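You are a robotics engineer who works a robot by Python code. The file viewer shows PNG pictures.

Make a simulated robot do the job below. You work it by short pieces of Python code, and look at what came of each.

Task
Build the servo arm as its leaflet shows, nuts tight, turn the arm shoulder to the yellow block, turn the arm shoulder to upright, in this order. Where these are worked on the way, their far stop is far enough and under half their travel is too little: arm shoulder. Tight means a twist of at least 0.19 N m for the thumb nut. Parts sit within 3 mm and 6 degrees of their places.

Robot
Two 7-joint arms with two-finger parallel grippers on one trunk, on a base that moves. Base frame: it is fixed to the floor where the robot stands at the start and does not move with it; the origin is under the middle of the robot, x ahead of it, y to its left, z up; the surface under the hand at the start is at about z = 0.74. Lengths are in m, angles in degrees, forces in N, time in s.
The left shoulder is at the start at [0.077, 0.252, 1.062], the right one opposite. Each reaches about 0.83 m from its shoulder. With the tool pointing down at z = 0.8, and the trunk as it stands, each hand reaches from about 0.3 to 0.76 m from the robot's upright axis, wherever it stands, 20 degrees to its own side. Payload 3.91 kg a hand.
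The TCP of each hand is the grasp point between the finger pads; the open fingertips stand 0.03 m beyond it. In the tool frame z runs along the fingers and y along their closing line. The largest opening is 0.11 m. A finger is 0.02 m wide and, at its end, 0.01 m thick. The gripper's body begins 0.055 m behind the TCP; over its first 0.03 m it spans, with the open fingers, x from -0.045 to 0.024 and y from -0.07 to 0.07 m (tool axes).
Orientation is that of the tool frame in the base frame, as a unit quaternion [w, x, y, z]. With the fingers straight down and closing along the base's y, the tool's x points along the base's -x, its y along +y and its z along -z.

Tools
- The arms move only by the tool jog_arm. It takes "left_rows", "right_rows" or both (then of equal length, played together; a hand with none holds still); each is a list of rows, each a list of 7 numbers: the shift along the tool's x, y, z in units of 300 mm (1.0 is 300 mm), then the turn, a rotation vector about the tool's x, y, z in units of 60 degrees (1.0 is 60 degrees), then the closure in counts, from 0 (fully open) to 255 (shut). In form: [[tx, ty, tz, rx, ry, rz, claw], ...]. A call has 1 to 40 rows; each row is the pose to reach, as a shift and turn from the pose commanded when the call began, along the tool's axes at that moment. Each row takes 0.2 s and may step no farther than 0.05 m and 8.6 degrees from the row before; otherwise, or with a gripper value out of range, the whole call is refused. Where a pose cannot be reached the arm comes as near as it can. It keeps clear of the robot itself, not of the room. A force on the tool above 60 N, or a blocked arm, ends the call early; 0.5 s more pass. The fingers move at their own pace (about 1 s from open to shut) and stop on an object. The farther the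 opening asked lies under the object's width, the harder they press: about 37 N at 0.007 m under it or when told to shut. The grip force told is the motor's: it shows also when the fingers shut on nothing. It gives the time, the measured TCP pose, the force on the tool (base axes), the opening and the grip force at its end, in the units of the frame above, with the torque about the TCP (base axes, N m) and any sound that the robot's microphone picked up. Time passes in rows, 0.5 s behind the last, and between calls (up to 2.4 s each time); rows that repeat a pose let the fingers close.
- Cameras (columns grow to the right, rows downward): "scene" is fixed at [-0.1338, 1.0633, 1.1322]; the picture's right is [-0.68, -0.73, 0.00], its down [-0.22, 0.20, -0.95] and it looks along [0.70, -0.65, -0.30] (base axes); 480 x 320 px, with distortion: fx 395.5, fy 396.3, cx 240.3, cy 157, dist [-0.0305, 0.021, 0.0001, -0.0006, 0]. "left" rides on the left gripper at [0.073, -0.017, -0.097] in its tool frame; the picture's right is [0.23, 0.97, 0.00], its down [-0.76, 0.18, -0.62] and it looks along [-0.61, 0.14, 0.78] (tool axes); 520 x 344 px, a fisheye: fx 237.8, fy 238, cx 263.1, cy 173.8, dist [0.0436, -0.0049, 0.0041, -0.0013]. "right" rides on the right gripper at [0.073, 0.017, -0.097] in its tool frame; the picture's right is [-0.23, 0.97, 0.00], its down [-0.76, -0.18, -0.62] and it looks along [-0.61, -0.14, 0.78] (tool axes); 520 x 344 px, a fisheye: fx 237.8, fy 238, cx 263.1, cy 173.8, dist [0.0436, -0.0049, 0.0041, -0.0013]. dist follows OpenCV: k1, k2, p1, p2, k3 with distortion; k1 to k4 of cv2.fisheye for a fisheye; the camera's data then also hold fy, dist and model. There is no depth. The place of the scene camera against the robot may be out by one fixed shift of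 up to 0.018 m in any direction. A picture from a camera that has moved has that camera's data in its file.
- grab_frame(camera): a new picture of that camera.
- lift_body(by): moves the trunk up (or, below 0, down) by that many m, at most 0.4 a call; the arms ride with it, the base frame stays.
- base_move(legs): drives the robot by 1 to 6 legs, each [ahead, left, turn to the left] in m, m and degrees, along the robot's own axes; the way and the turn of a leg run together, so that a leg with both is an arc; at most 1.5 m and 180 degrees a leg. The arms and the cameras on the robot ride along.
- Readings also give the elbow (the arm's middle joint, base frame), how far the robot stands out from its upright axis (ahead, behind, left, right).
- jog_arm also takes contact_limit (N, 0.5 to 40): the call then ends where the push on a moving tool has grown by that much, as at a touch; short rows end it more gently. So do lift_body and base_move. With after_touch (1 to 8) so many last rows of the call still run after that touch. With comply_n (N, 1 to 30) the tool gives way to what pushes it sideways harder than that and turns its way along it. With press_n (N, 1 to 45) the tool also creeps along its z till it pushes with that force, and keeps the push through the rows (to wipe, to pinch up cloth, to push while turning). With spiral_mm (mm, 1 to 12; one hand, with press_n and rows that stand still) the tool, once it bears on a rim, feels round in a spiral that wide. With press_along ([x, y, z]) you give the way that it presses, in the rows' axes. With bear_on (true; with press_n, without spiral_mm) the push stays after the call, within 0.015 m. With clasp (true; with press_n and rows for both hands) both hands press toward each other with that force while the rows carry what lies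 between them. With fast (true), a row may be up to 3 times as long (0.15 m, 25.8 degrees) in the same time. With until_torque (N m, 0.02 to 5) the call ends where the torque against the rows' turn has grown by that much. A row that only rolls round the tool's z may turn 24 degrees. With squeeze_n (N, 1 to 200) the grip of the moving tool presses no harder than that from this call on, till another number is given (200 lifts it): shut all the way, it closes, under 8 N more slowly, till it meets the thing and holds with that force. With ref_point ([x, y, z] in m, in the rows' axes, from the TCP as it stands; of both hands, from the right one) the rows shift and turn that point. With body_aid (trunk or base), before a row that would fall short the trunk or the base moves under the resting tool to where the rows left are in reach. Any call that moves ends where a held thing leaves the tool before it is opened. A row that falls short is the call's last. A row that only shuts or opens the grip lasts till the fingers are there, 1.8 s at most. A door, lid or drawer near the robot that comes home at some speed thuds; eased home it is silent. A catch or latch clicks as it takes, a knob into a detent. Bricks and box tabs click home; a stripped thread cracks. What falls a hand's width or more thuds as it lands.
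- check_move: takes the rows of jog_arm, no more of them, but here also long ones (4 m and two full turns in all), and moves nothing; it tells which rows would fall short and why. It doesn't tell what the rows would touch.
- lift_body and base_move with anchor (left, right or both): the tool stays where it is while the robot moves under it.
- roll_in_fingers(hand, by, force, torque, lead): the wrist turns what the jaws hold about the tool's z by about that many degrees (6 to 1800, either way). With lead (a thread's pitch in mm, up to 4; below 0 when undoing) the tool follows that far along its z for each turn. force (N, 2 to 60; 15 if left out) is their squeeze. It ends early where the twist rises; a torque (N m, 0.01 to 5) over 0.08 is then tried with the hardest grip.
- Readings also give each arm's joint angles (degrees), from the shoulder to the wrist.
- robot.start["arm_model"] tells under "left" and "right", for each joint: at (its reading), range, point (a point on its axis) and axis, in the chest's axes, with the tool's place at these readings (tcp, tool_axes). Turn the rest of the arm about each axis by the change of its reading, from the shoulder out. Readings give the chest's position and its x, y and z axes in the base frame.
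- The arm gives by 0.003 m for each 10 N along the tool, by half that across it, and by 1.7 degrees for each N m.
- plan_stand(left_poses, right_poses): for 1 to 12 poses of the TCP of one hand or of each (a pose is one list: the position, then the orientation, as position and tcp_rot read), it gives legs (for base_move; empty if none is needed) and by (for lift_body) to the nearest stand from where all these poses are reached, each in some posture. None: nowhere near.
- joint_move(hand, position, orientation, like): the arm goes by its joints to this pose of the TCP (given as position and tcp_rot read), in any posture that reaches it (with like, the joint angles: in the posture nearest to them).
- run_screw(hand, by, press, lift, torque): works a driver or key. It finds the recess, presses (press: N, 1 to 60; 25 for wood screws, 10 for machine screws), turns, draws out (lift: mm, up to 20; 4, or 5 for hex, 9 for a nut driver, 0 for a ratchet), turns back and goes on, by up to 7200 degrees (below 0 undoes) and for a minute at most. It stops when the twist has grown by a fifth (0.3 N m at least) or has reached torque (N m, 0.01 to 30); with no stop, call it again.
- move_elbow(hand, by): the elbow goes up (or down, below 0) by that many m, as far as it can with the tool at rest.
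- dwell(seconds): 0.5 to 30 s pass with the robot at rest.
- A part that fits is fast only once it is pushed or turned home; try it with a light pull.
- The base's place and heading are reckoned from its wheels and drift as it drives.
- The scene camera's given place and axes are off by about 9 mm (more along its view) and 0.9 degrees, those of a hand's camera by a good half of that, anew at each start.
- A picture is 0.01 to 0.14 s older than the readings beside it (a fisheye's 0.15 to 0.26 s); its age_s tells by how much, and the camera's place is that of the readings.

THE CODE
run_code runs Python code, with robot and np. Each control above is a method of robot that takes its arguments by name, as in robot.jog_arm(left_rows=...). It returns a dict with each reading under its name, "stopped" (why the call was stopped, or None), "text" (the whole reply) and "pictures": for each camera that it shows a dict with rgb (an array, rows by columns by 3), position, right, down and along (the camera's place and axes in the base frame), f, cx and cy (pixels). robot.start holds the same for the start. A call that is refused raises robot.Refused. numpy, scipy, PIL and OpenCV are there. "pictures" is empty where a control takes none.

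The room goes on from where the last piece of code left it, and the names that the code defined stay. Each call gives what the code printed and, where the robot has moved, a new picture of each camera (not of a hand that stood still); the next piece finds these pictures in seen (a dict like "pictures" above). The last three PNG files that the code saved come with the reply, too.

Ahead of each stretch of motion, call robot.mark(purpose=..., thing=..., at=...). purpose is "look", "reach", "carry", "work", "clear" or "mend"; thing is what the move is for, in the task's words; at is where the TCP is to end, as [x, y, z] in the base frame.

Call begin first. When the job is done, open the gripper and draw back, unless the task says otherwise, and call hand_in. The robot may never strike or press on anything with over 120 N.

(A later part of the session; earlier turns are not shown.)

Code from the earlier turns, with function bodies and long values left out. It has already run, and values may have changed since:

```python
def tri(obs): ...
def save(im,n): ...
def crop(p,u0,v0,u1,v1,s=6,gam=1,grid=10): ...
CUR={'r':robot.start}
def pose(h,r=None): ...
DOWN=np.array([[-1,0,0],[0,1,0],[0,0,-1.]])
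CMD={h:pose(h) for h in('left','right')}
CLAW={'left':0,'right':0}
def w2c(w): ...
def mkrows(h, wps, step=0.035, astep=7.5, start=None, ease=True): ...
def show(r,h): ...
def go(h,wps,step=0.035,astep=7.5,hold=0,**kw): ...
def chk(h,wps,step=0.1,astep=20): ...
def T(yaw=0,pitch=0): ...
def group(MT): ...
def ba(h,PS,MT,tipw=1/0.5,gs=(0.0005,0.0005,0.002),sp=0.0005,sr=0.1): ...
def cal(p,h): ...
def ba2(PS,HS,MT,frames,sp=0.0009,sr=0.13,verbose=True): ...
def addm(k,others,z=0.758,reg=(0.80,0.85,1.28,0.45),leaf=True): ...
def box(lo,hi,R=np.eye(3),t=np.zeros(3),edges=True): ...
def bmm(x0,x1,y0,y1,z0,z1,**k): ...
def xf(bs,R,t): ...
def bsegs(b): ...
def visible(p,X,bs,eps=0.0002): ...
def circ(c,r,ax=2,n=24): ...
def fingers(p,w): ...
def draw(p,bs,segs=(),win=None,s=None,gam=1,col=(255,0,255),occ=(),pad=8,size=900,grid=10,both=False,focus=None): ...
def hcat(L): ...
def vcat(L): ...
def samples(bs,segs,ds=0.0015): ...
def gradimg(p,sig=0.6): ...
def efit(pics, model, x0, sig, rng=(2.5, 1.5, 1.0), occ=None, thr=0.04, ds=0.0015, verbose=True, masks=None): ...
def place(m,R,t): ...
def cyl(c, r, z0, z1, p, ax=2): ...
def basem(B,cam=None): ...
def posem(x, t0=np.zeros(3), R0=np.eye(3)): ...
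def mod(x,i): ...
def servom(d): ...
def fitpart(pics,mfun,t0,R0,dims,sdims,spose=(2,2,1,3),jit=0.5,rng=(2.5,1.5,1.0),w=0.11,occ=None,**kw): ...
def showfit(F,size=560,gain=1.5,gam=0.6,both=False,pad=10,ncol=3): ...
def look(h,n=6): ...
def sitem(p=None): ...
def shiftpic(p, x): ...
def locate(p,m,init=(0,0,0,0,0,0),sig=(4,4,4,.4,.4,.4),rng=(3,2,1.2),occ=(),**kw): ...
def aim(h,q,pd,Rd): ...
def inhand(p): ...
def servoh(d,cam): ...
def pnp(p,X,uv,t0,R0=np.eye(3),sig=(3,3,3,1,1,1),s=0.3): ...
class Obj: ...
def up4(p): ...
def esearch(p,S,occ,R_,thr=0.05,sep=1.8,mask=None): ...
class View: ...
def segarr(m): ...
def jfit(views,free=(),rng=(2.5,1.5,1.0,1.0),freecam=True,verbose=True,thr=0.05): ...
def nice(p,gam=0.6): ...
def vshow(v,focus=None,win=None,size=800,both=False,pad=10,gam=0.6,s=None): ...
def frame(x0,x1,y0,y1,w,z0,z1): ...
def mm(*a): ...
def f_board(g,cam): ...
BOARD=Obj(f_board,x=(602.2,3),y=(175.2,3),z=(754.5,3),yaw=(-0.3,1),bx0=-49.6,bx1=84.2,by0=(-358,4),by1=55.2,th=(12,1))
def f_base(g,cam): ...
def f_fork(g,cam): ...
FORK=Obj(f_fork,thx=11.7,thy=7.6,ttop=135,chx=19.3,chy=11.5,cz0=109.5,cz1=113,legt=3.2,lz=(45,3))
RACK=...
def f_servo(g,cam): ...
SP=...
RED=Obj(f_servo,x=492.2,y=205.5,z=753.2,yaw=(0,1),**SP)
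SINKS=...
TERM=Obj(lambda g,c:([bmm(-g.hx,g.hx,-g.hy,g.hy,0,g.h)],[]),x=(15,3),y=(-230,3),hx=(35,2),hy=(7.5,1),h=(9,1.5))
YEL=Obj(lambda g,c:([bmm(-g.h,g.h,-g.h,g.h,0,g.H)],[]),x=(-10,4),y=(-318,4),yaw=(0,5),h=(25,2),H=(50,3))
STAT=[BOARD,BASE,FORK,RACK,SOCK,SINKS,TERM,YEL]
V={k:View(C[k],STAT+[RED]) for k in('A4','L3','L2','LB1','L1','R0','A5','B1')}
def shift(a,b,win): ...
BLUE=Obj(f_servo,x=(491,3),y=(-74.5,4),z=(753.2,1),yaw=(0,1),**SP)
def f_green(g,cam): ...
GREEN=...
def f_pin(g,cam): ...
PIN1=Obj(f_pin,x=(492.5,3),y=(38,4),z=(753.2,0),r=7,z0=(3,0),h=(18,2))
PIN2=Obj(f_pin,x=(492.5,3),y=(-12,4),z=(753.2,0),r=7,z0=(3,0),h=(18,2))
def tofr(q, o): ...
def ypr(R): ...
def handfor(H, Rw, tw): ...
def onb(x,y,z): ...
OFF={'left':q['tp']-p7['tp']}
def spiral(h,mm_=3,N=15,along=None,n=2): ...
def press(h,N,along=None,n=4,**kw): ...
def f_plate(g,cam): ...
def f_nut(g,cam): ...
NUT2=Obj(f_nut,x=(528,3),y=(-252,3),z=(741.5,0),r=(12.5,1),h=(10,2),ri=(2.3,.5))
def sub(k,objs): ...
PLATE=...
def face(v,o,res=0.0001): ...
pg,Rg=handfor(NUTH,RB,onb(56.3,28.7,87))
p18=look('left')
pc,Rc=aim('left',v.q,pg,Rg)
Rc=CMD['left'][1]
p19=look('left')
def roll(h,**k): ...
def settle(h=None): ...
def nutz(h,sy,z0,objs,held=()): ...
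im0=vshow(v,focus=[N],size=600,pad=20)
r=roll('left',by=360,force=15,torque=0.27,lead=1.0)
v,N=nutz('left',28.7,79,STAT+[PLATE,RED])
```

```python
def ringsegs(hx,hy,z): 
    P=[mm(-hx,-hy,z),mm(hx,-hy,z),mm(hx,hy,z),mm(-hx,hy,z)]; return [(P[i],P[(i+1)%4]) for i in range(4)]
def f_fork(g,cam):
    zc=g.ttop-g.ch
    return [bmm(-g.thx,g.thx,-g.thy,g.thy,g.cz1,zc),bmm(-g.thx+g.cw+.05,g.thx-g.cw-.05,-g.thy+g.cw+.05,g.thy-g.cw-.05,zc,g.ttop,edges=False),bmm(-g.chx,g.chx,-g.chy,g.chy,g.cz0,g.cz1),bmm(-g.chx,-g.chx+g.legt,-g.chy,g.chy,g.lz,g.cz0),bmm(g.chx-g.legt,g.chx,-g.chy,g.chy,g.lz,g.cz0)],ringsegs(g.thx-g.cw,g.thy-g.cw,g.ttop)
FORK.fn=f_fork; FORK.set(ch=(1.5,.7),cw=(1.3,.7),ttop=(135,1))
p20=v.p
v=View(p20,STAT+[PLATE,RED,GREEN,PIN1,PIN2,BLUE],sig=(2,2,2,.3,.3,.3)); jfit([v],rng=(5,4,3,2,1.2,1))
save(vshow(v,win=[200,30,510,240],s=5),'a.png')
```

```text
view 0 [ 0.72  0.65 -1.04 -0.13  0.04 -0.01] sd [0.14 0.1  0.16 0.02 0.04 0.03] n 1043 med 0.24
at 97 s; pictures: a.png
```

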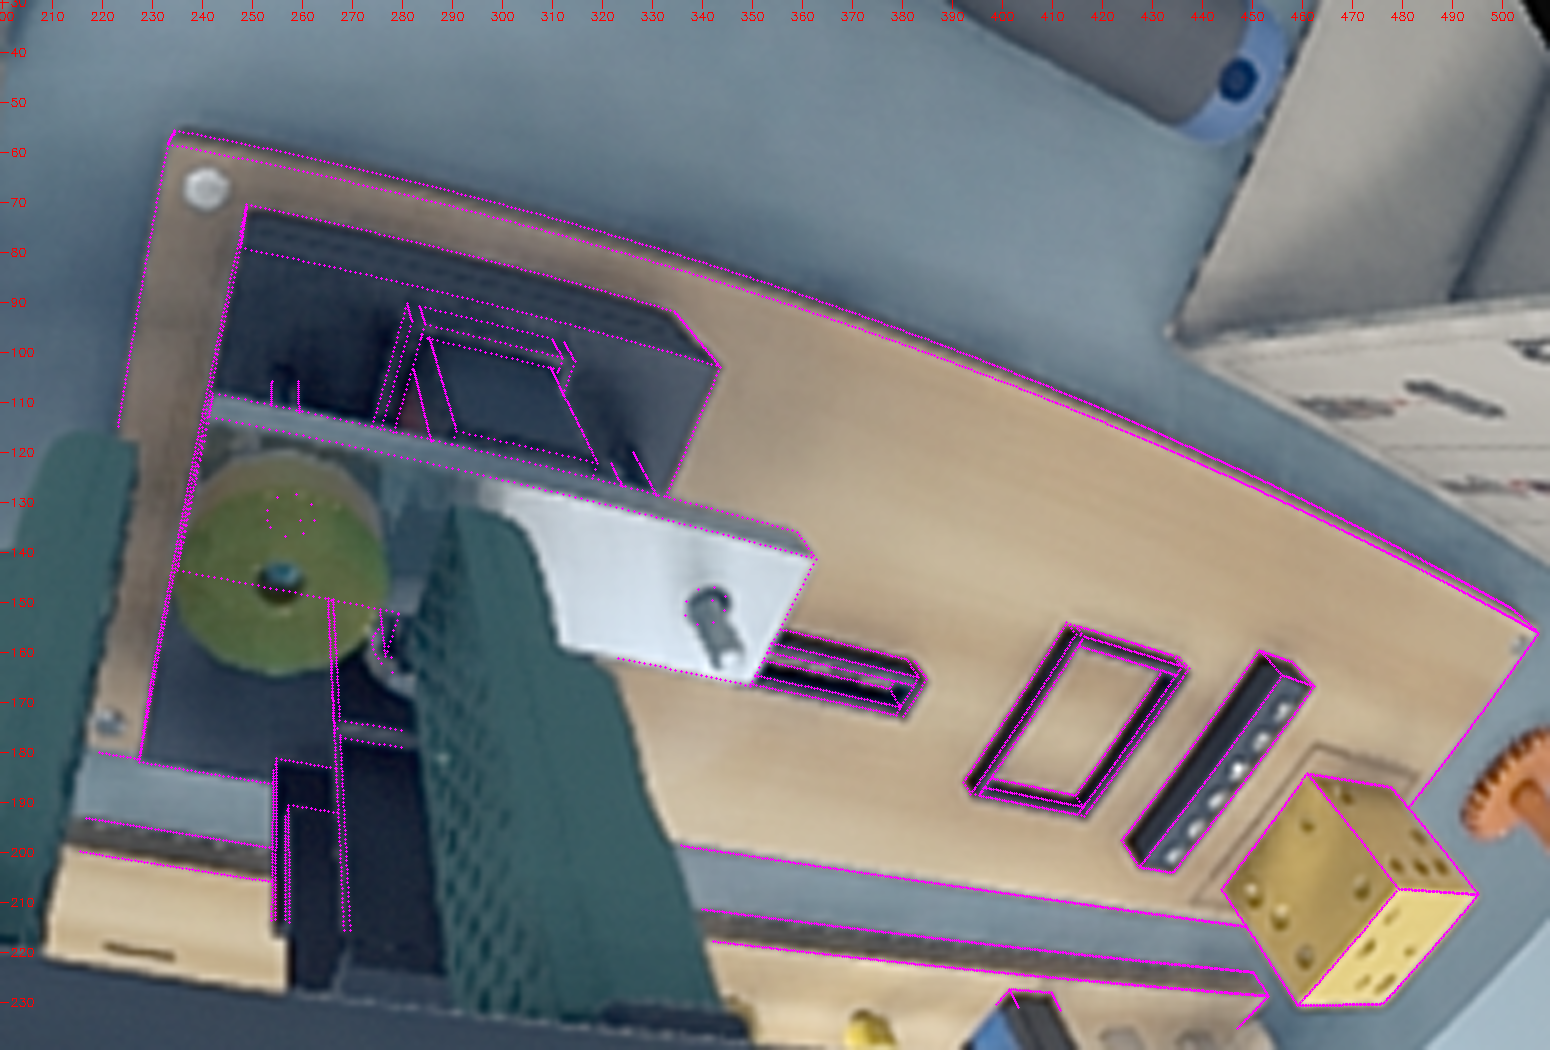

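```python
V['L17']=v
NL=Obj(f_nut,x=(56.3,.3),y=(28.7,.3),z=(79,3),r=(12,.3),h=(12,0),ri=(2.6,.3)); NL.parent=BOARD; v.objs.append(NL)
RED0=Obj(f_servo,x=(491.3,1),y=(204.9,1),z=(752.7,1),yaw=(0,1),**{k:(RED.v[k],0) for k in SP})
for k in V:
    if k in('A4','L3','L2','LB1','L1','R0','A5','B1','L4','L5','L7'): V[k].objs=[RED0 if o is RED else o for o in V[k].objs]
V['L13'].objs.append(RED)
for k in('L9','L13','L15','L16','L17','L14','L11'): V[k].sig=np.array([1,1,1,.2,.2,.2])
ks=['A4','L3','L2','LB1','L1','R0','A5','B1','L4','L7','L8','L9','L11','L13','L14','L15','L16','L17']
jfit([V[k] for k in ks],STAT+[RED0,RED,PLATE,NL,BLUE,GREEN,PIN1,PIN2],rng=(1.5,1.2,1,1))
save(hcat([vshow(V['L17'],focus=[NL],size=600,pad=25),vshow(V['L9'],focus=[FORK],size=700)]),'a.png')
```

```text
x=601.16(0.2) y=174.69(0.2) z=755.37(0.2) yaw=-0.11(0.1) bx0=-50.38(0.1) bx1=83.66(0.1) by0=-359.37(0.3) by1=54.83(0.1) th=13.16(0.1)
   px0=-27.16(0.1) px1=75.68(0.1) phy=39.91(0.0) ph=27.80(0.1) kx0=20.87(0.1) kx1=23.63(0.1) khy=13.75(0.0) ktop=70.71(0.2) qx=52.05(0.1) qhx=18.86(0.1) qhy=10.46(0.1) qw=2.82(0.1) qh=9.52(0.2) sx=56.42(0.1) sy=28.78(0.1) sr=2.16(0.0)
   thx=11.97(0.0) thy=8.00(0.0) ttop=135.25(0.2) chx=19.29(0.0) chy=11.95(0.0) cz0=109.74(0.2) cz1=112.95(0.2) legt=3.00(0.1) lz=44.87(0.5) ch=2.06(0.1) cw=1.65(0.0)
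   z=-2.34(0.1) x0=-135.19(0.1) x1=-84.81(0.1) y0=-378.71(0.4) y1=55.38(0.1) th=12.31(0.1)
   x=10.08(0.1) y=-105.32(0.1) hx=3.06(0.1) hy=20.74(0.1) w=2.68(0.1) h=8.14(0.2)
   x=10.12(0.1) y=-185.29(0.2) hx=22.59(0.1) hy=18.54(0.0) w=2.78(0.1) h=5.85(0.1)
   x=10.16(0.1) y=-241.40(0.2) hx=34.55(0.1) hy=7.79(0.0) h=10.85(0.1)
   x=-10.15(0.1) y=-317.34(0.3) yaw=4.01(0.2) h=24.45(0.0) H=48.59(0.1)
   x=491.28(0.2) y=205.00(0.1) z=752.77(0.2) yaw=0.19(0.1)
   x=52.33(0.1) y=-0.18(0.1) z=25.36(0.2) yaw=0.38(0.3)
   x=57.12(0.1) y=-0.61(0.1) z=67.80(0.2) yaw=-0.24(0.1) pitch=-0.38(0.4) roll=0.02(0.2) t=7.85(0.2) r=2.96(0.2)
   x=56.34(0.3) y=28.87(0.1) z=78.76(0.5) r=12.39(0.1) ri=2.60(0.3)
   x=490.61(0.2) y=-75.12(0.2) z=753.53(0.2) yaw=-0.18(0.3) L=36.05(0.2) W=19.61(0.1) H=39.36(0.2) e0=-10.65(0.2) eh=7.61(0.2) r0=-5.80(0.1) r1=10.59(0.1) hx0=-23.34(0.2) hr=11.20(0.2) hz=31.16(0.3)
   x=491.01(0.1) y=114.95(0.1) z=753.76(0.2) yaw=0.08(0.1) hx=15.26(0.0) hy=31.05(0.0) t=0.57(0.1) yx0=3.42(0.1) yx1=12.53(0.1) yhy=25.82(0.1) yh=9.02(0.1) gx0=-12.61(0.1) gx1=-2.78(0.1) gy0=-8.10(0.1) gy1=7.75(0.1) gh=10.15(0.2)
   x=491.12(0.2) y=34.80(0.3) r=7.45(0.1) h=16.86(0.4)
   x=490.32(0.2) y=-15.08(0.3) r=6.10(0.1) h=18.72(0.3)
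view 0 [-0.16 -0.8  -0.23  0.17  0.13 -0.01] sd [0.35 0.41 0.32 0.06 0.06 0.06] n 1195 med 0.13
view 1 [-0.85 -0.9   0.92  0.16  0.08  0.2 ] sd [0.31 0.28 0.27 0.06 0.04 0.04] n 1138 med 0.15
view 2 [ 0.91  0.99  0.64  0.07  0.3  -0.12] sd [0.44 0.3  0.38 0.06 0.06 0.04] n 686 med 0.14
view 3 [-1.27 -1.14 -1.33  0.02 -0.04 -0.02] sd [0.71 0.72 0.66 0.1  0.09 0.09] n 403 med 0.14
view 4 [-0.32 -0.9  -0.61  0.01  0.13 -0.05] sd [0.55 0.38 0.48 0.06 0.08 0.05] n 731 med 0.12
view 5 [ 0.13 -0.72 -0.16  0.15  0.11 -0.05] sd [0.46 0.61 0.41 0.06 0.07 0.07] n 986 med 0.13
view 6 [-0.15  0.52 -1.56  0.18 -0.22 -0.18] sd [0.6  0.79 0.74 0.09 0.1  0.1 ] n 678 med 0.13
view 7 [ 0.78  0.25 -0.04  0.11  0.21 -0.1 ] sd [0.59 0.53 0.54 0.07 0.11 0.08] n 711 med 0.13
view 8 [ 4.28  3.7   5.   -1.6   0.62 -0.41] sd [0.24 0.18 0.25 0.06 0.06 0.04] n 1310 med 0.13
view 9 [ 1.03  0.83  0.4   0.05  0.21 -0.11] sd [0.22 0.18 0.23 0.06 0.07 0.04] n 1029 med 0.13
view 10 [-0.05  0.39  0.4  -0.05  0.1  -0.1 ] sd [0.27 0.2  0.28 0.06 0.07 0.04] n 1073 med 0.13
view 11 [ 0.95  0.66  1.07 -0.02  0.24  0.11] sd [0.2  0.17 0.21 0.06 0.04 0.02] n 1254 med 0.13
view 12 [ 0.31  1.51 -1.32 -0.08 -0.   -0.23] sd [0.29 0.35 0.3  0.07 0.08 0.07] n 685 med 0.13
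view 13 [ 1.57  0.17 -1.23  0.06  0.17  0.06] sd [0.21 0.18 0.23 0.06 0.04 0.02] n 1161 med 0.13
view 14 [ 0.19  1.25 -0.8   0.02 -0.02 -0.03] sd [0.25 0.19 0.3  0.07 0.11 0.05] n 696 med 0.14
view 15 [ 0.3   0.01  0.   -0.05  0.11  0.06] sd [0.22 0.18 0.23 0.06 0.05 0.02] n 1158 med 0.13
view 16 [0.97 1.3  0.29 0.01 0.23 0.07] sd [0.22 0.18 0.23 0.06 0.05 0.02] n 986 med 0.13
view 17 [-0.04  0.51 -0.29 -0.12 -0.15  0.06] sd [0.33 0.31 0.3  0.06 0.07 0.03] n 1208 med 0.15
at 97 s; pictures: a.png
```

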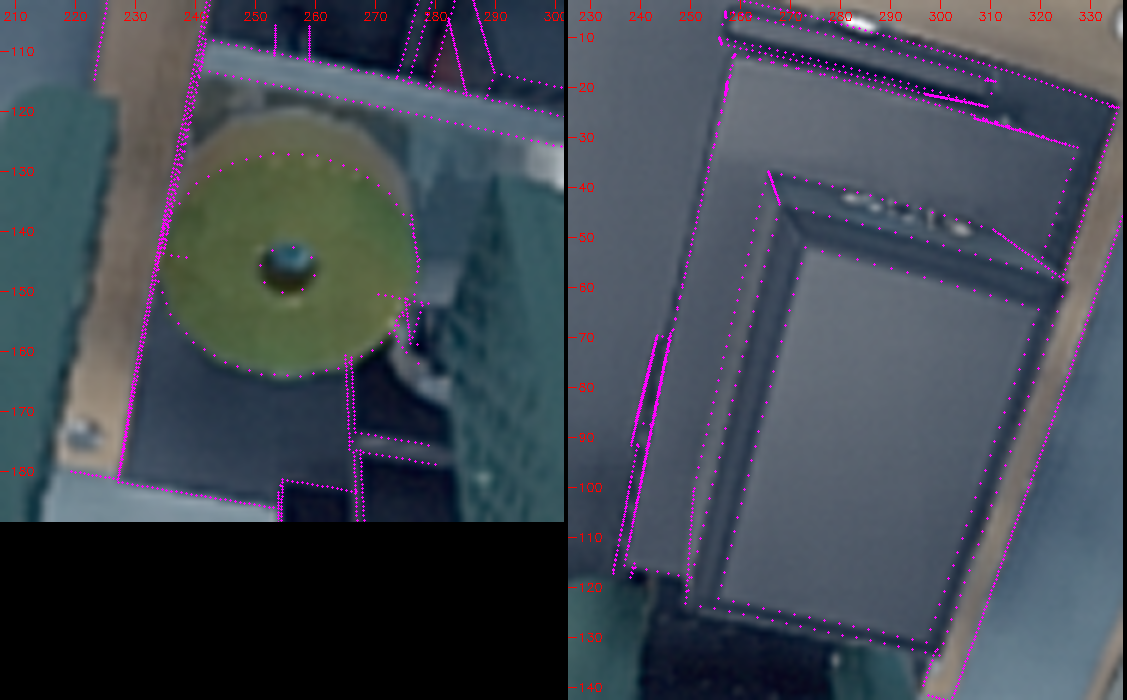

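```python
RED.set(z=27.8,x=52.2,y=0,yaw=0)
r=roll('left',by=1800,force=15,torque=0.27,lead=1.0); settle()
```

```text
t 158.7 stopped: None | p [0.6581 0.2031 0.861 ] z [ 0.003 -0.013 -1.   ] y [-0.507 -0.862  0.01 ] F [-0.3, 0.5, 0.1] M [0.04, -0.02, 0.02] w 0.0354 gf 0.1 q [104.4, 24.6, -66.5, 91.6, 73.9, -104.9, -149.0]
   > fingers rolled: 1110.0
   > strokes: 7
at 159 s; pictures: scene, left
```

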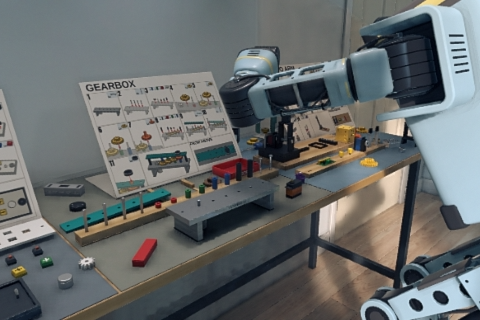

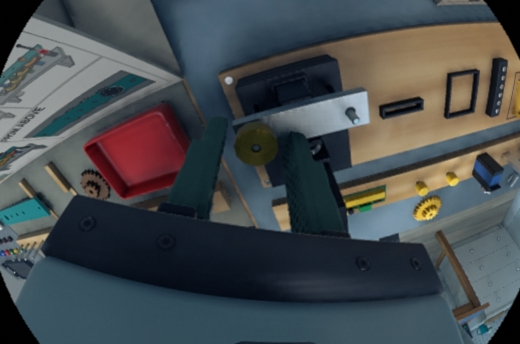

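```python
print(r['text'])
p21=look('left'); NL.set(z=(75.7,3)); PLATE.set(roll=(0,3),z=(67.8,1),t=(7.85,0),x=57.1,y=-.6)
v=View(p21,STAT+[RED,GREEN,PIN1,PIN2,BLUE],sig=(1.2,1.2,1.2,.25,.25,.25)); jfit([v],rng=(3,2,1.2,1)); v.objs+=[PLATE,NL]; jfit([v],[PLATE,NL],rng=(3,2,1,1))
print(v.q['tp'])
save(vshow(v,focus=[NL,PLATE],size=900,pad=20,both=True),'a.png')
```

```text
time: 158.7
left_position: [0.6581, 0.2031, 0.861]
left_tcp_rot: [0.006, 0.965, -0.263, 0.003]
left_ft_force: [-0.3, 0.5, 0.1]
left_mean force: [-0.1, 0.21, 0.11]
left_moment: [0.04, -0.02, 0.02]
left_gripper_width: 0.0354
left_finger_force: 0.1
left_joint angles: [104.4, 24.6, -66.5, 91.6, 73.9, -104.9, -149.0]
left_elbow: [0.4882, 0.4547, 0.9757]
right_position: [0.5089, -0.2105, 0.9507]
right_tcp_rot: [-0.001, 0.175, 0.985, 0.002]
right_ft_force: [-1.0, -0.3, -0.7]
right_mean force: [0.16, 0.11, -0.16]
right_moment: [0.02, -0.02, 0.0]
right_gripper_width: 0.1103
right_finger_force: 0.0
right_joint angles: [124.3, 67.6, -76.7, 127.6, -79.8, 101.5, -98.9]
right_elbow: [0.3363, -0.4588, 1.0735]
trunk travel left (down, up): [-0.326, 0.189]
robot x, y, heading: [0.1076, 0.0892, -0.0]
stands out: [0.645, 0.312, 0.441, 0.618]
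chest position: [0.1691, 0.0906, 1.0716]
chest axes: [[0.8455, -0.0022, -0.534], [0.0026, 1.0, 0.0], [0.534, -0.0014, 0.8455]]
fingers rolled: 1110.0
strokes: 7
view 0 [-0.2  -1.37  1.1  -0.14 -0.12  0.07] sd [0.1  0.1  0.13 0.02 0.03 0.03] n 1325 med 0.14
   x=57.07(0.1) y=-0.74(0.1) z=67.62(0.3) yaw=-0.35(0.5) pitch=0.42(0.5) roll=-0.55(1.1) r=3.00(0.3)
   x=56.42(0.3) y=28.87(0.1) z=76.06(0.5) r=12.37(0.1) ri=2.60(0.3)
view 0 [-0.18 -1.41  1.1  -0.15 -0.11  0.08] sd [0.1  0.1  0.14 0.02 0.03 0.03] n 1529 med 0.14
[0.65727966 0.20403951 0.86122782]
at 159 s; pictures: a.png
```

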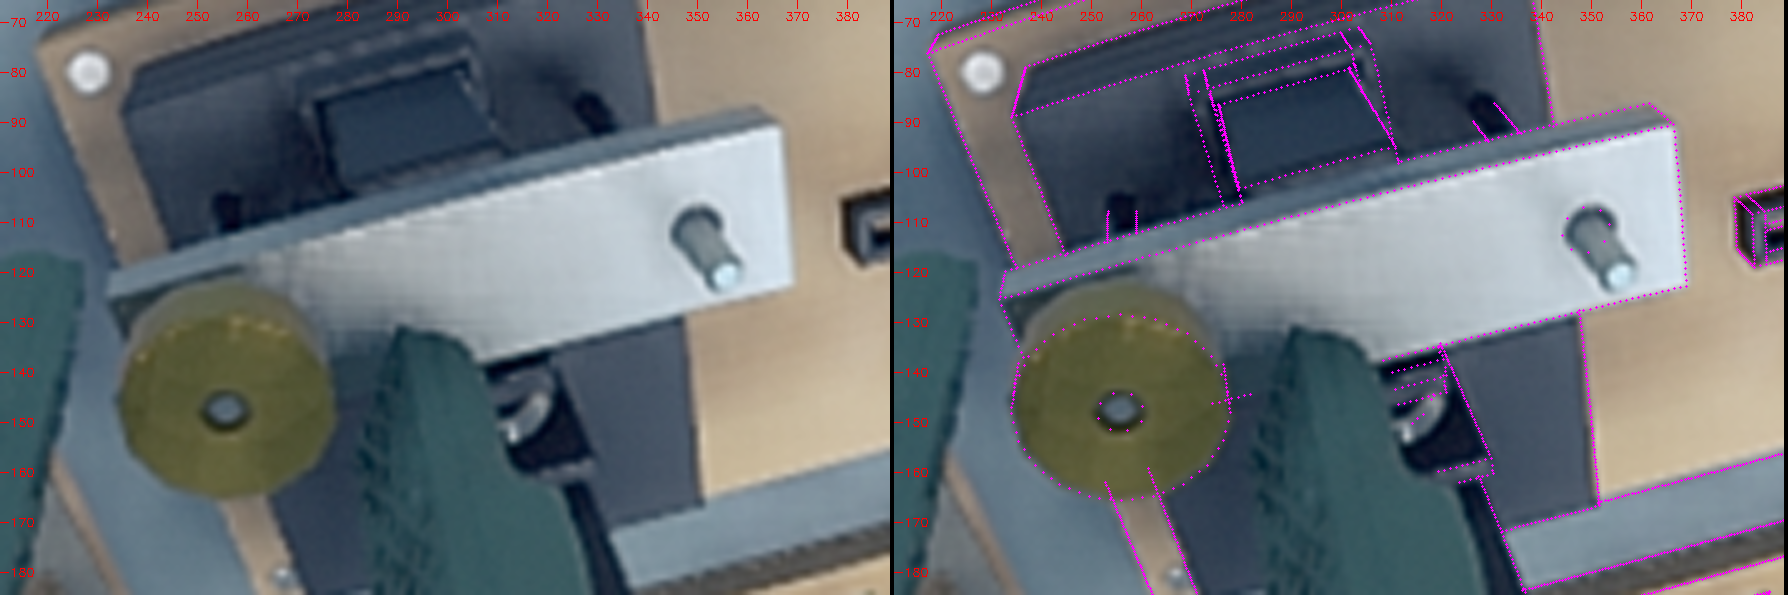

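```python
r=roll('left',by=360,force=15,torque=0.27,lead=0.4); settle()
```

```text
t 184.1 stopped: None | p [0.6582 0.2025 0.8619] z [ 0.001 -0.013 -1.   ] y [-0.513 -0.858  0.011] F [0.5, 0.3, -0.3] M [-0.03, 0.0, 0.02] w 0.0354 gf 0.1 q [103.6, 24.1, -65.6, 91.2, 73.1, -105.6, -149.7]
   > fingers rolled: 360.0
   > strokes: 3
at 185 s; pictures: scene
```

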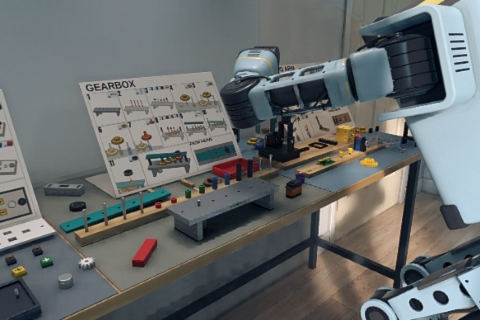

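```python
p22=look('left'); NL.set(z=(75.3,3)); PLATE.set(roll=(0,3),z=(67.8,1),x=57.1,y=-.7)
v=View(p22,STAT+[RED,GREEN,PIN1,PIN2,BLUE],sig=(1.2,1.2,1.2,.25,.25,.25)); jfit([v],rng=(3,2,1.2,1),verbose=False); v.objs+=[PLATE,NL]; jfit([v],[PLATE,NL],rng=(3,2,1,1))
print(v.q['tp'])
save(hcat([crop(nice(p21),220,70,380,175,6),crop(nice(p22),220,70,380,175,6)]),'a.png')
```

```text
x=55.91(0.1) y=-0.59(0.1) z=68.52(0.3) yaw=-0.60(0.5) pitch=0.38(0.5) roll=-3.25(1.1) r=3.00(0.3)
   x=56.44(0.3) y=28.95(0.1) z=75.69(0.5) r=12.35(0.1) ri=2.60(0.3)
view 0 [ 0.26  0.34 -0.07 -0.03 -0.25  0.12] sd [0.1  0.09 0.12 0.02 0.03 0.02] n 1552 med 0.13
[0.65778447 0.20375904 0.86117587]
at 185 s; pictures: a.png
```

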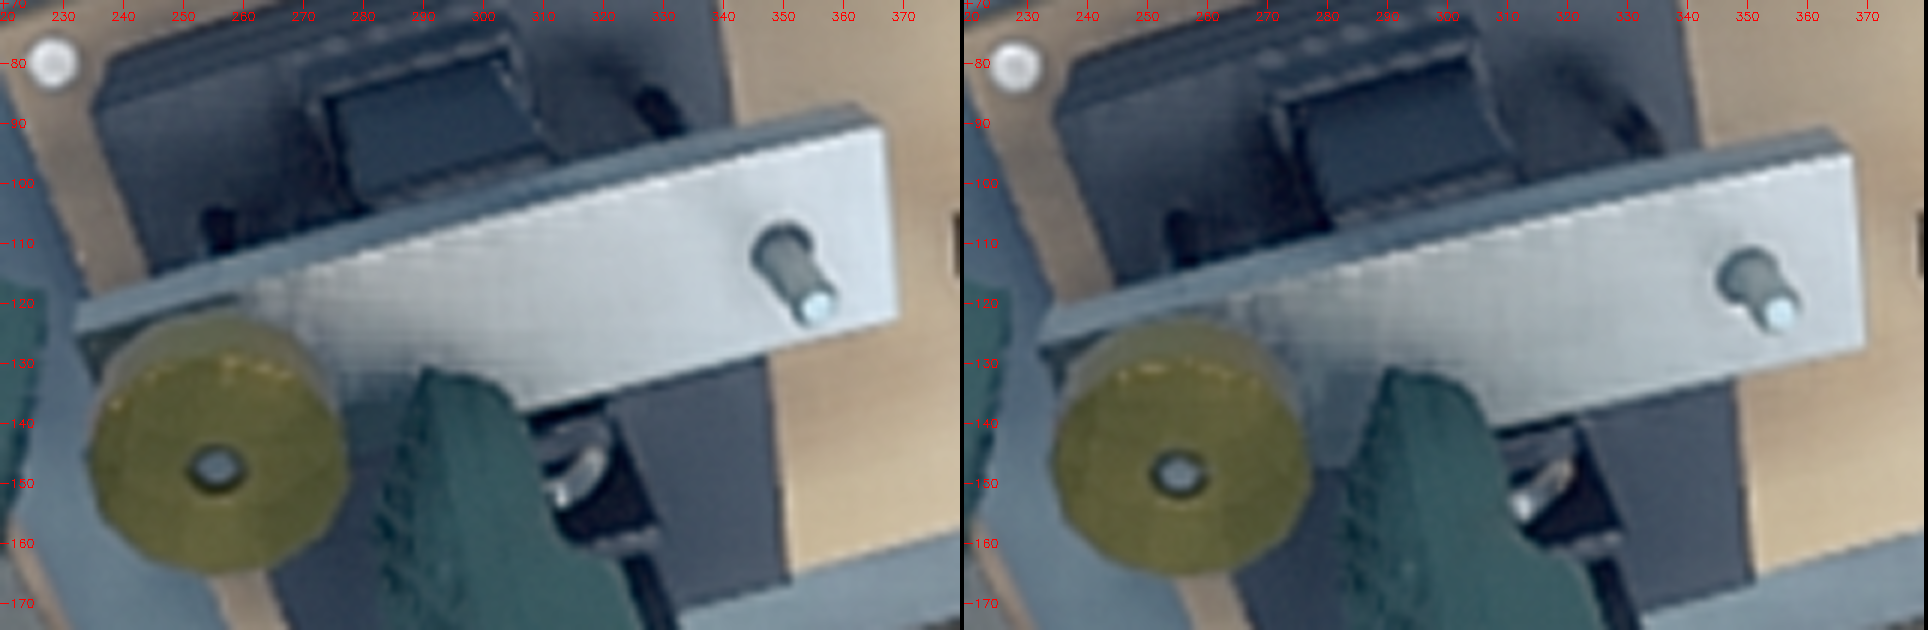

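```python
def twist(h,deg,claw,step=20,**kw):
    n=int(np.ceil(abs(deg)/step)); p,R=CMD[h]
    rows=[[0,0,0,0,0,float(deg*(i+1)/n/60),claw] for i in range(n)]
    r=robot.jog_arm(**{h+'_rows':rows},**kw); CUR['r']=r; CMD[h]=pose(h,r); CLAW[h]=claw; show(r,h); return r
r=go('left',[(None,None,255)],squeeze_n=15)
r=twist('left',-105,255); r=twist('left',-105,255)
r=go('left',[(None,None,w2c(0.036))],hold=1)
p23=look('left'); NL.set(z=(75.9,3)); PLATE.set(roll=(0,3),z=(67.8,1),x=56.5,y=-.7)
v=View(p23,STAT+[RED,GREEN,PIN1,PIN2,BLUE],sig=(1.2,1.2,1.2,.25,.25,.25)); v.objs+=[PLATE,NL]; jfit([v],[PLATE,NL],rng=(3,2,1,1))
save(vshow(v,focus=[NL,PLATE],size=900,pad=20,both=True),'a.png')
```

```text
t 185.7 stopped: None | p [0.6582 0.2024 0.8616] z [ 0.001 -0.013 -1.   ] y [-0.513 -0.858  0.011] F [0.0, 0.0, -0.2] M [0.01, 0.04, 0.01] w 0.0228 gf 13.7 q [103.6, 24.2, -65.5, 91.3, 73.0, -105.6, -149.7]
   > left joints allow a turn about the tool's z of: [20.0, -320.0]
t 187.3 stopped: None | p [0.6579 0.2029 0.8618] z [ 0.    -0.007 -1.   ] y [ 0.963 -0.269  0.002] F [-2.7, 0.9, 1.2] M [0.09, 0.0, -0.04] w 0.0227 gf 13.5 q [106.9, 25.2, -69.7, 91.4, 76.1, -103.0, -43.5]
   > left joints allow a turn about the tool's z of: [130.0, -220.0]
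t 188.9 stopped: None | p [0.6565 0.2038 0.8609] z [-0.    -0.008 -1.   ] y [ 0.01   1.    -0.008] F [-3.0, 1.5, 0.1] M [-0.01, 0.04, -0.01] w 0.0227 gf 13.9 q [106.6, 25.2, -70.1, 91.4, 76.0, -102.6, 61.6]
   > left joints allow a turn about the tool's z of: [230.0, -110.0]
t 189.7 stopped: None | p [0.6593 0.2036 0.8615] z [-0.    -0.008 -1.   ] y [ 0.008  1.    -0.008] F [0.8, 0.3, 0.1] M [0.05, 0.02, -0.01] w 0.0357 gf 0.2 q [106.6, 25.1, -70.1, 91.1, 76.0, -102.6, 61.6]
   > left joints allow a turn about the tool's z of: [230.0, -110.0]
   x=56.28(0.2) y=-0.65(0.1) z=68.22(0.3) yaw=0.16(0.5) pitch=-0.76(0.5) roll=-2.55(1.0) r=3.00(0.3)
   x=56.23(0.3) y=28.89(0.1) z=76.70(0.5) r=12.27(0.1) ri=2.60(0.3)
view 0 [ 0.36 -0.4  -0.44 -0.11 -0.15 -0.1 ] sd [0.08 0.03 0.08 0.04 0.05 0.02] n 1006 med 0.13
at 190 s; pictures: scene, left, a.png
```

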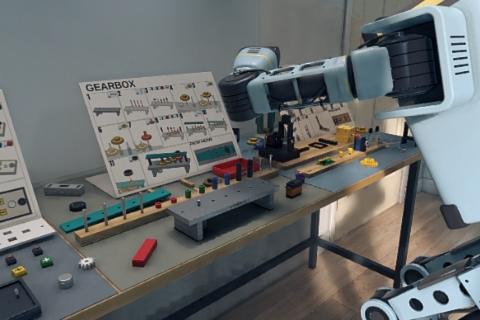

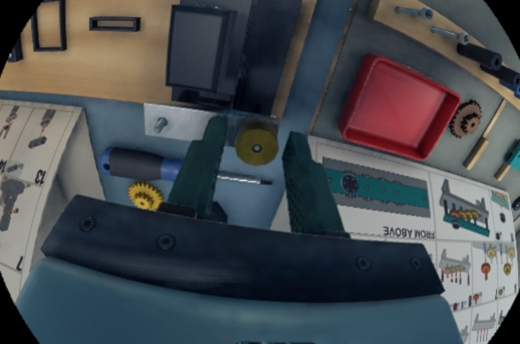

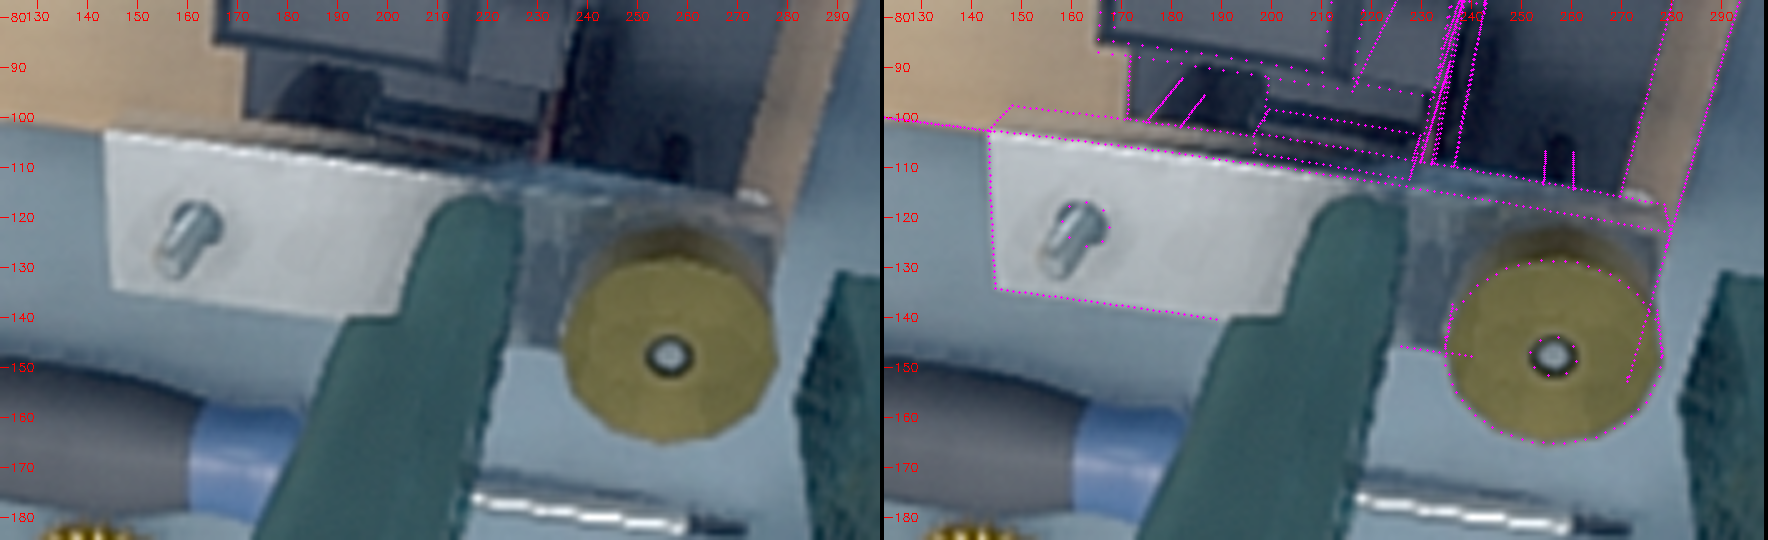

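```python
V['L18']=v; PLATE.set(roll=(0,1),pitch=(0,.5),z=(67.8,.5))
qa,qb,qr=V['A5'].q,V['B1'].q,V['R0'].q
save(crop(nice(qa),235,20,440,145,8,grid=10),'a.png'); save(crop(nice(qb),110,0,340,115,7),'b.png'); save(crop(nice(qr),75,55,230,150,10),'c.png')
```

```text
at 190 s; pictures: a.png, b.png, c.png
```

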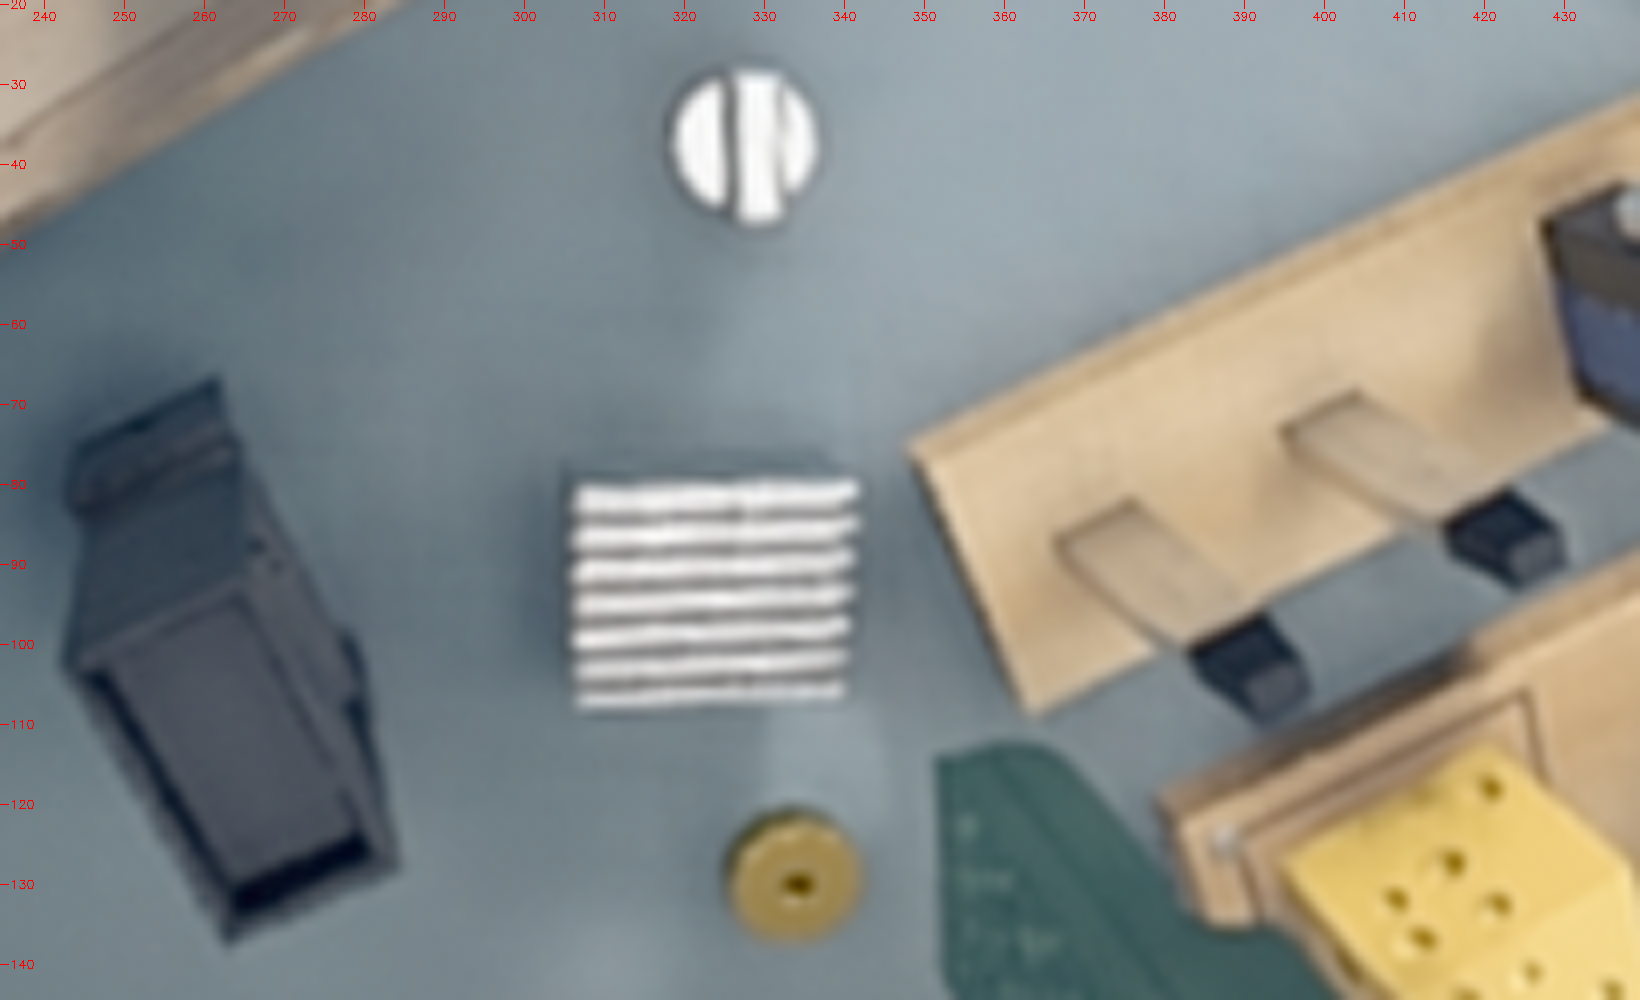

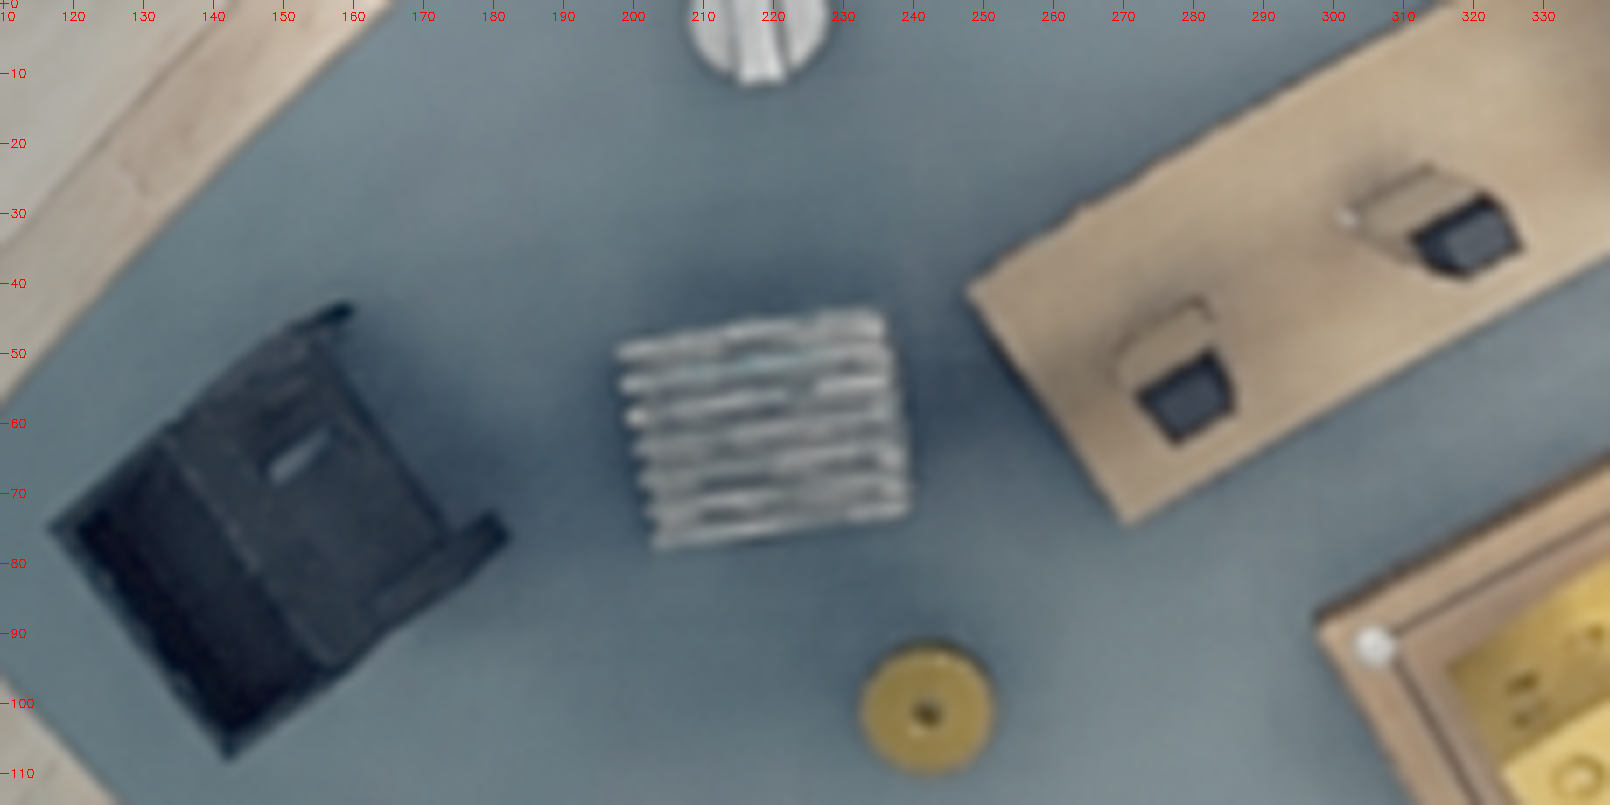

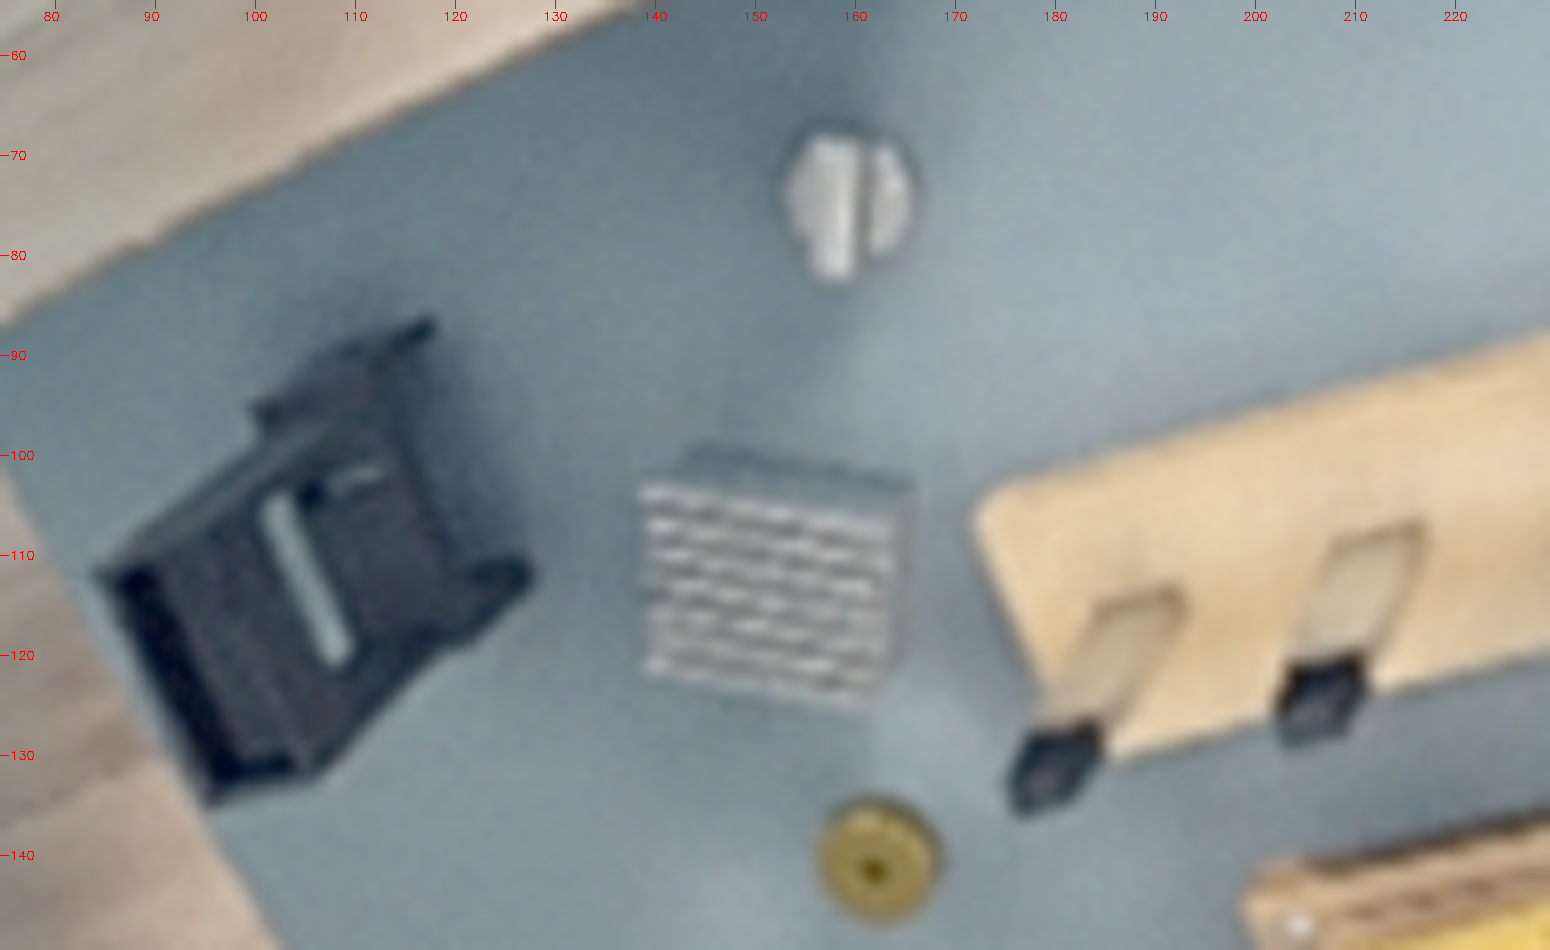

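```python
def T3(n,a,b,c):
    X,e=tri([(q,u) for q,u in((qa,a),(qb,b),(qr,c)) if u]); print(n,np.round(X*1e3,1),e); return X
T3('fin2 top',(394,106),(280,57.5),(179,133)); T3('fin1 top',(425.5,89),(320.5,34),(206.5,126))
T3('fin2 base',(371.5,84.5),(276,46),(188.5,114.5)); T3('fin1 base',(399.5,71),(308,27),(212,108))
T3('fore a',(242,102),(116,74.5),(84,112));T3('fore b',(263,138),(142,108),(95,135));T3('fore c',(284.5,128),(157.5,95),(106.5,132));T3('fore d',(265,91.5),(133.5,61),None)
T3('fore foot',(261.5,66.5),(160,43),(118,86.5))
T3('sink a',(306.5,81),(197.5,49.5),(138.5,103));T3('sink b',(341.5,80),(235.5,44),(163.5,106));T3('sink c',(340,106),(239,73),(162,125.5));T3('sink d',(306.5,108),(203,78),(139,121.5))
T3('horn rib end',(329.5,47.5),(218.3,11.3),(157.7,82.5)); T3('horn rib end2',(329.3,28.3),None,(158,68))
```

```text
fin2 top [ 490.8 -179.8  816.1] [0.8, 0.3, 0.7]
fin1 top [ 491.3 -134.6  813.7] [0.4, 0.8, 0.5]
fin2 base [ 488.2 -179.7  752.8] [0.4, 0.7, 0.5]
fin1 base [ 488.  -135.3  753.5] [0.1, 0.3, 0.3]
fore a [ 402.1 -321.1  822.9] [1.0, 0.9, 1.3]
fore b [ 447.4 -325.9  822.8] [0.4, 0.4, 0.6]
fore c [ 449.1 -300.   822.8] [0.4, 1.1, 1.0]
fore d [ 405.  -296.4  821.2] [0.5, 0.5]
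fore foot [ 398.9 -296.   739.6] [0.7, 0.4, 0.3]
sink a [ 437.8 -256.   761.9] [0.2, 0.4, 0.3]
sink b [ 459.5 -216.1  757.6] [0.7, 0.7, 1.0]
sink c [ 490.7 -232.8  761.6] [0.4, 0.5, 0.3]
sink d [ 470.  -272.7  762.2] [0.0, 0.1, 0.2]
horn rib end [ 416.9 -210.6  752.7] [0.0, 0.5, 0.5]
horn rib end2 [ 395.1 -199.9  752.3] [0.7, 0.7]
at 190 s; pictures: none, as the robot has not moved
```

```python
def go2(L,R_,step=0.035,astep=7.5,hold=0,**kw):
    rl,el=mkrows('left',L,step,astep); rr,er=mkrows('right',R_,step,astep); n=max(len(rl),len(rr))+hold
    rl+=[rl[-1]]*(n-len(rl)); rr+=[rr[-1]]*(n-len(rr))
    r=robot.jog_arm(left_rows=rl,right_rows=rr,**kw); CUR['r']=r
    for h,e in(('left',el),('right',er)):
        CMD[h]=e[:2] if not r['stopped'] else pose(h,r); CLAW[h]=e[2]; show(r,h)
    return r
pc=CMD['left'][0].copy(); CMD['right']=pose('right')
robot.mark(purpose='reach',thing='second thumb nut',at=[0.5255,-0.2546,0.772])
LW=[(pc+[0,0,0.035],T(0),None),(pc+[-0.02,0.03,0.075],None,None),([0.56,0.42,0.94],T(-10),w2c(0.05)),([0.47,0.62,0.92],T(-25),None)]
chk('left',LW,0.05,8)
r=go2(LW,[([0.52,-0.245,0.88],T(-6),w2c(0.07),0.02),([0.5255,-0.2546,0.805],T(0),w2c(0.045),0.015)],hold=2,squeeze_n=15)
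p24=look('right'); p25=look('left')
NUT2.set(x=(525.4,1.5),y=(-254.6,1.5),z=(740.8,0),r=(12.3,.1),h=(12,0),ri=(2.6,.3))
v=View(p24,[BOARD,RACK,YEL,TERM,SINKS,BLUE,NUT2],sig=(1.2,1.2,1.2,.25,.25,.25)); jfit([v],[NUT2],rng=(3,2,1.2,1)); V['R1']=v
print(v.q['tp'],ypr(v.q['tR']@DOWN.T))
save(vshow(v,win=[200,0,500,220],s=5),'a.png')
```

```text
every row is in reach
t 194.0 stopped: None | p [0.4734 0.6204 0.9189] z [ 0.003 -0.005 -1.   ] y [ 0.427  0.904 -0.003] F [-0.2, 0.3, 0.7] M [0.01, 0.01, 0.01] w 0.0493 gf 0.1 q [111.5, 98.1, -71.8, 113.3, 94.6, -96.0, -9.4]
   > left joints allow a turn about the tool's z of: [160.0, -180.0]
   > right joints allow a turn about the tool's z of: [300.0, -40.0]
t 194.0 stopped: None | p [ 0.5262 -0.2536  0.8056] z [ 0.004 -0.006 -1.   ] y [-0.006  1.    -0.006] F [0.2, -0.3, 0.2] M [0.01, 0.0, -0.01] w 0.0456 gf 0.0 q [107.7, 72.7, -85.5, 123.3, -99.2, 84.6, -129.5]
   > left joints allow a turn about the tool's z of: [160.0, -180.0]
   > right joints allow a turn about the tool's z of: [300.0, -40.0]
   x=525.88(0.1) y=-254.57(0.1) r=12.36(0.0) ri=2.67(0.1)
view 0 [ 0.55 -0.44 -1.2   0.12  0.05 -0.26] sd [0.2  0.17 0.21 0.04 0.06 0.06] n 702 med 0.14
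[ 0.52633836 -0.25502504  0.8048366 ] [ 0.33  0.01 -0.48]
at 194 s; pictures: scene, right, left, a.png
```

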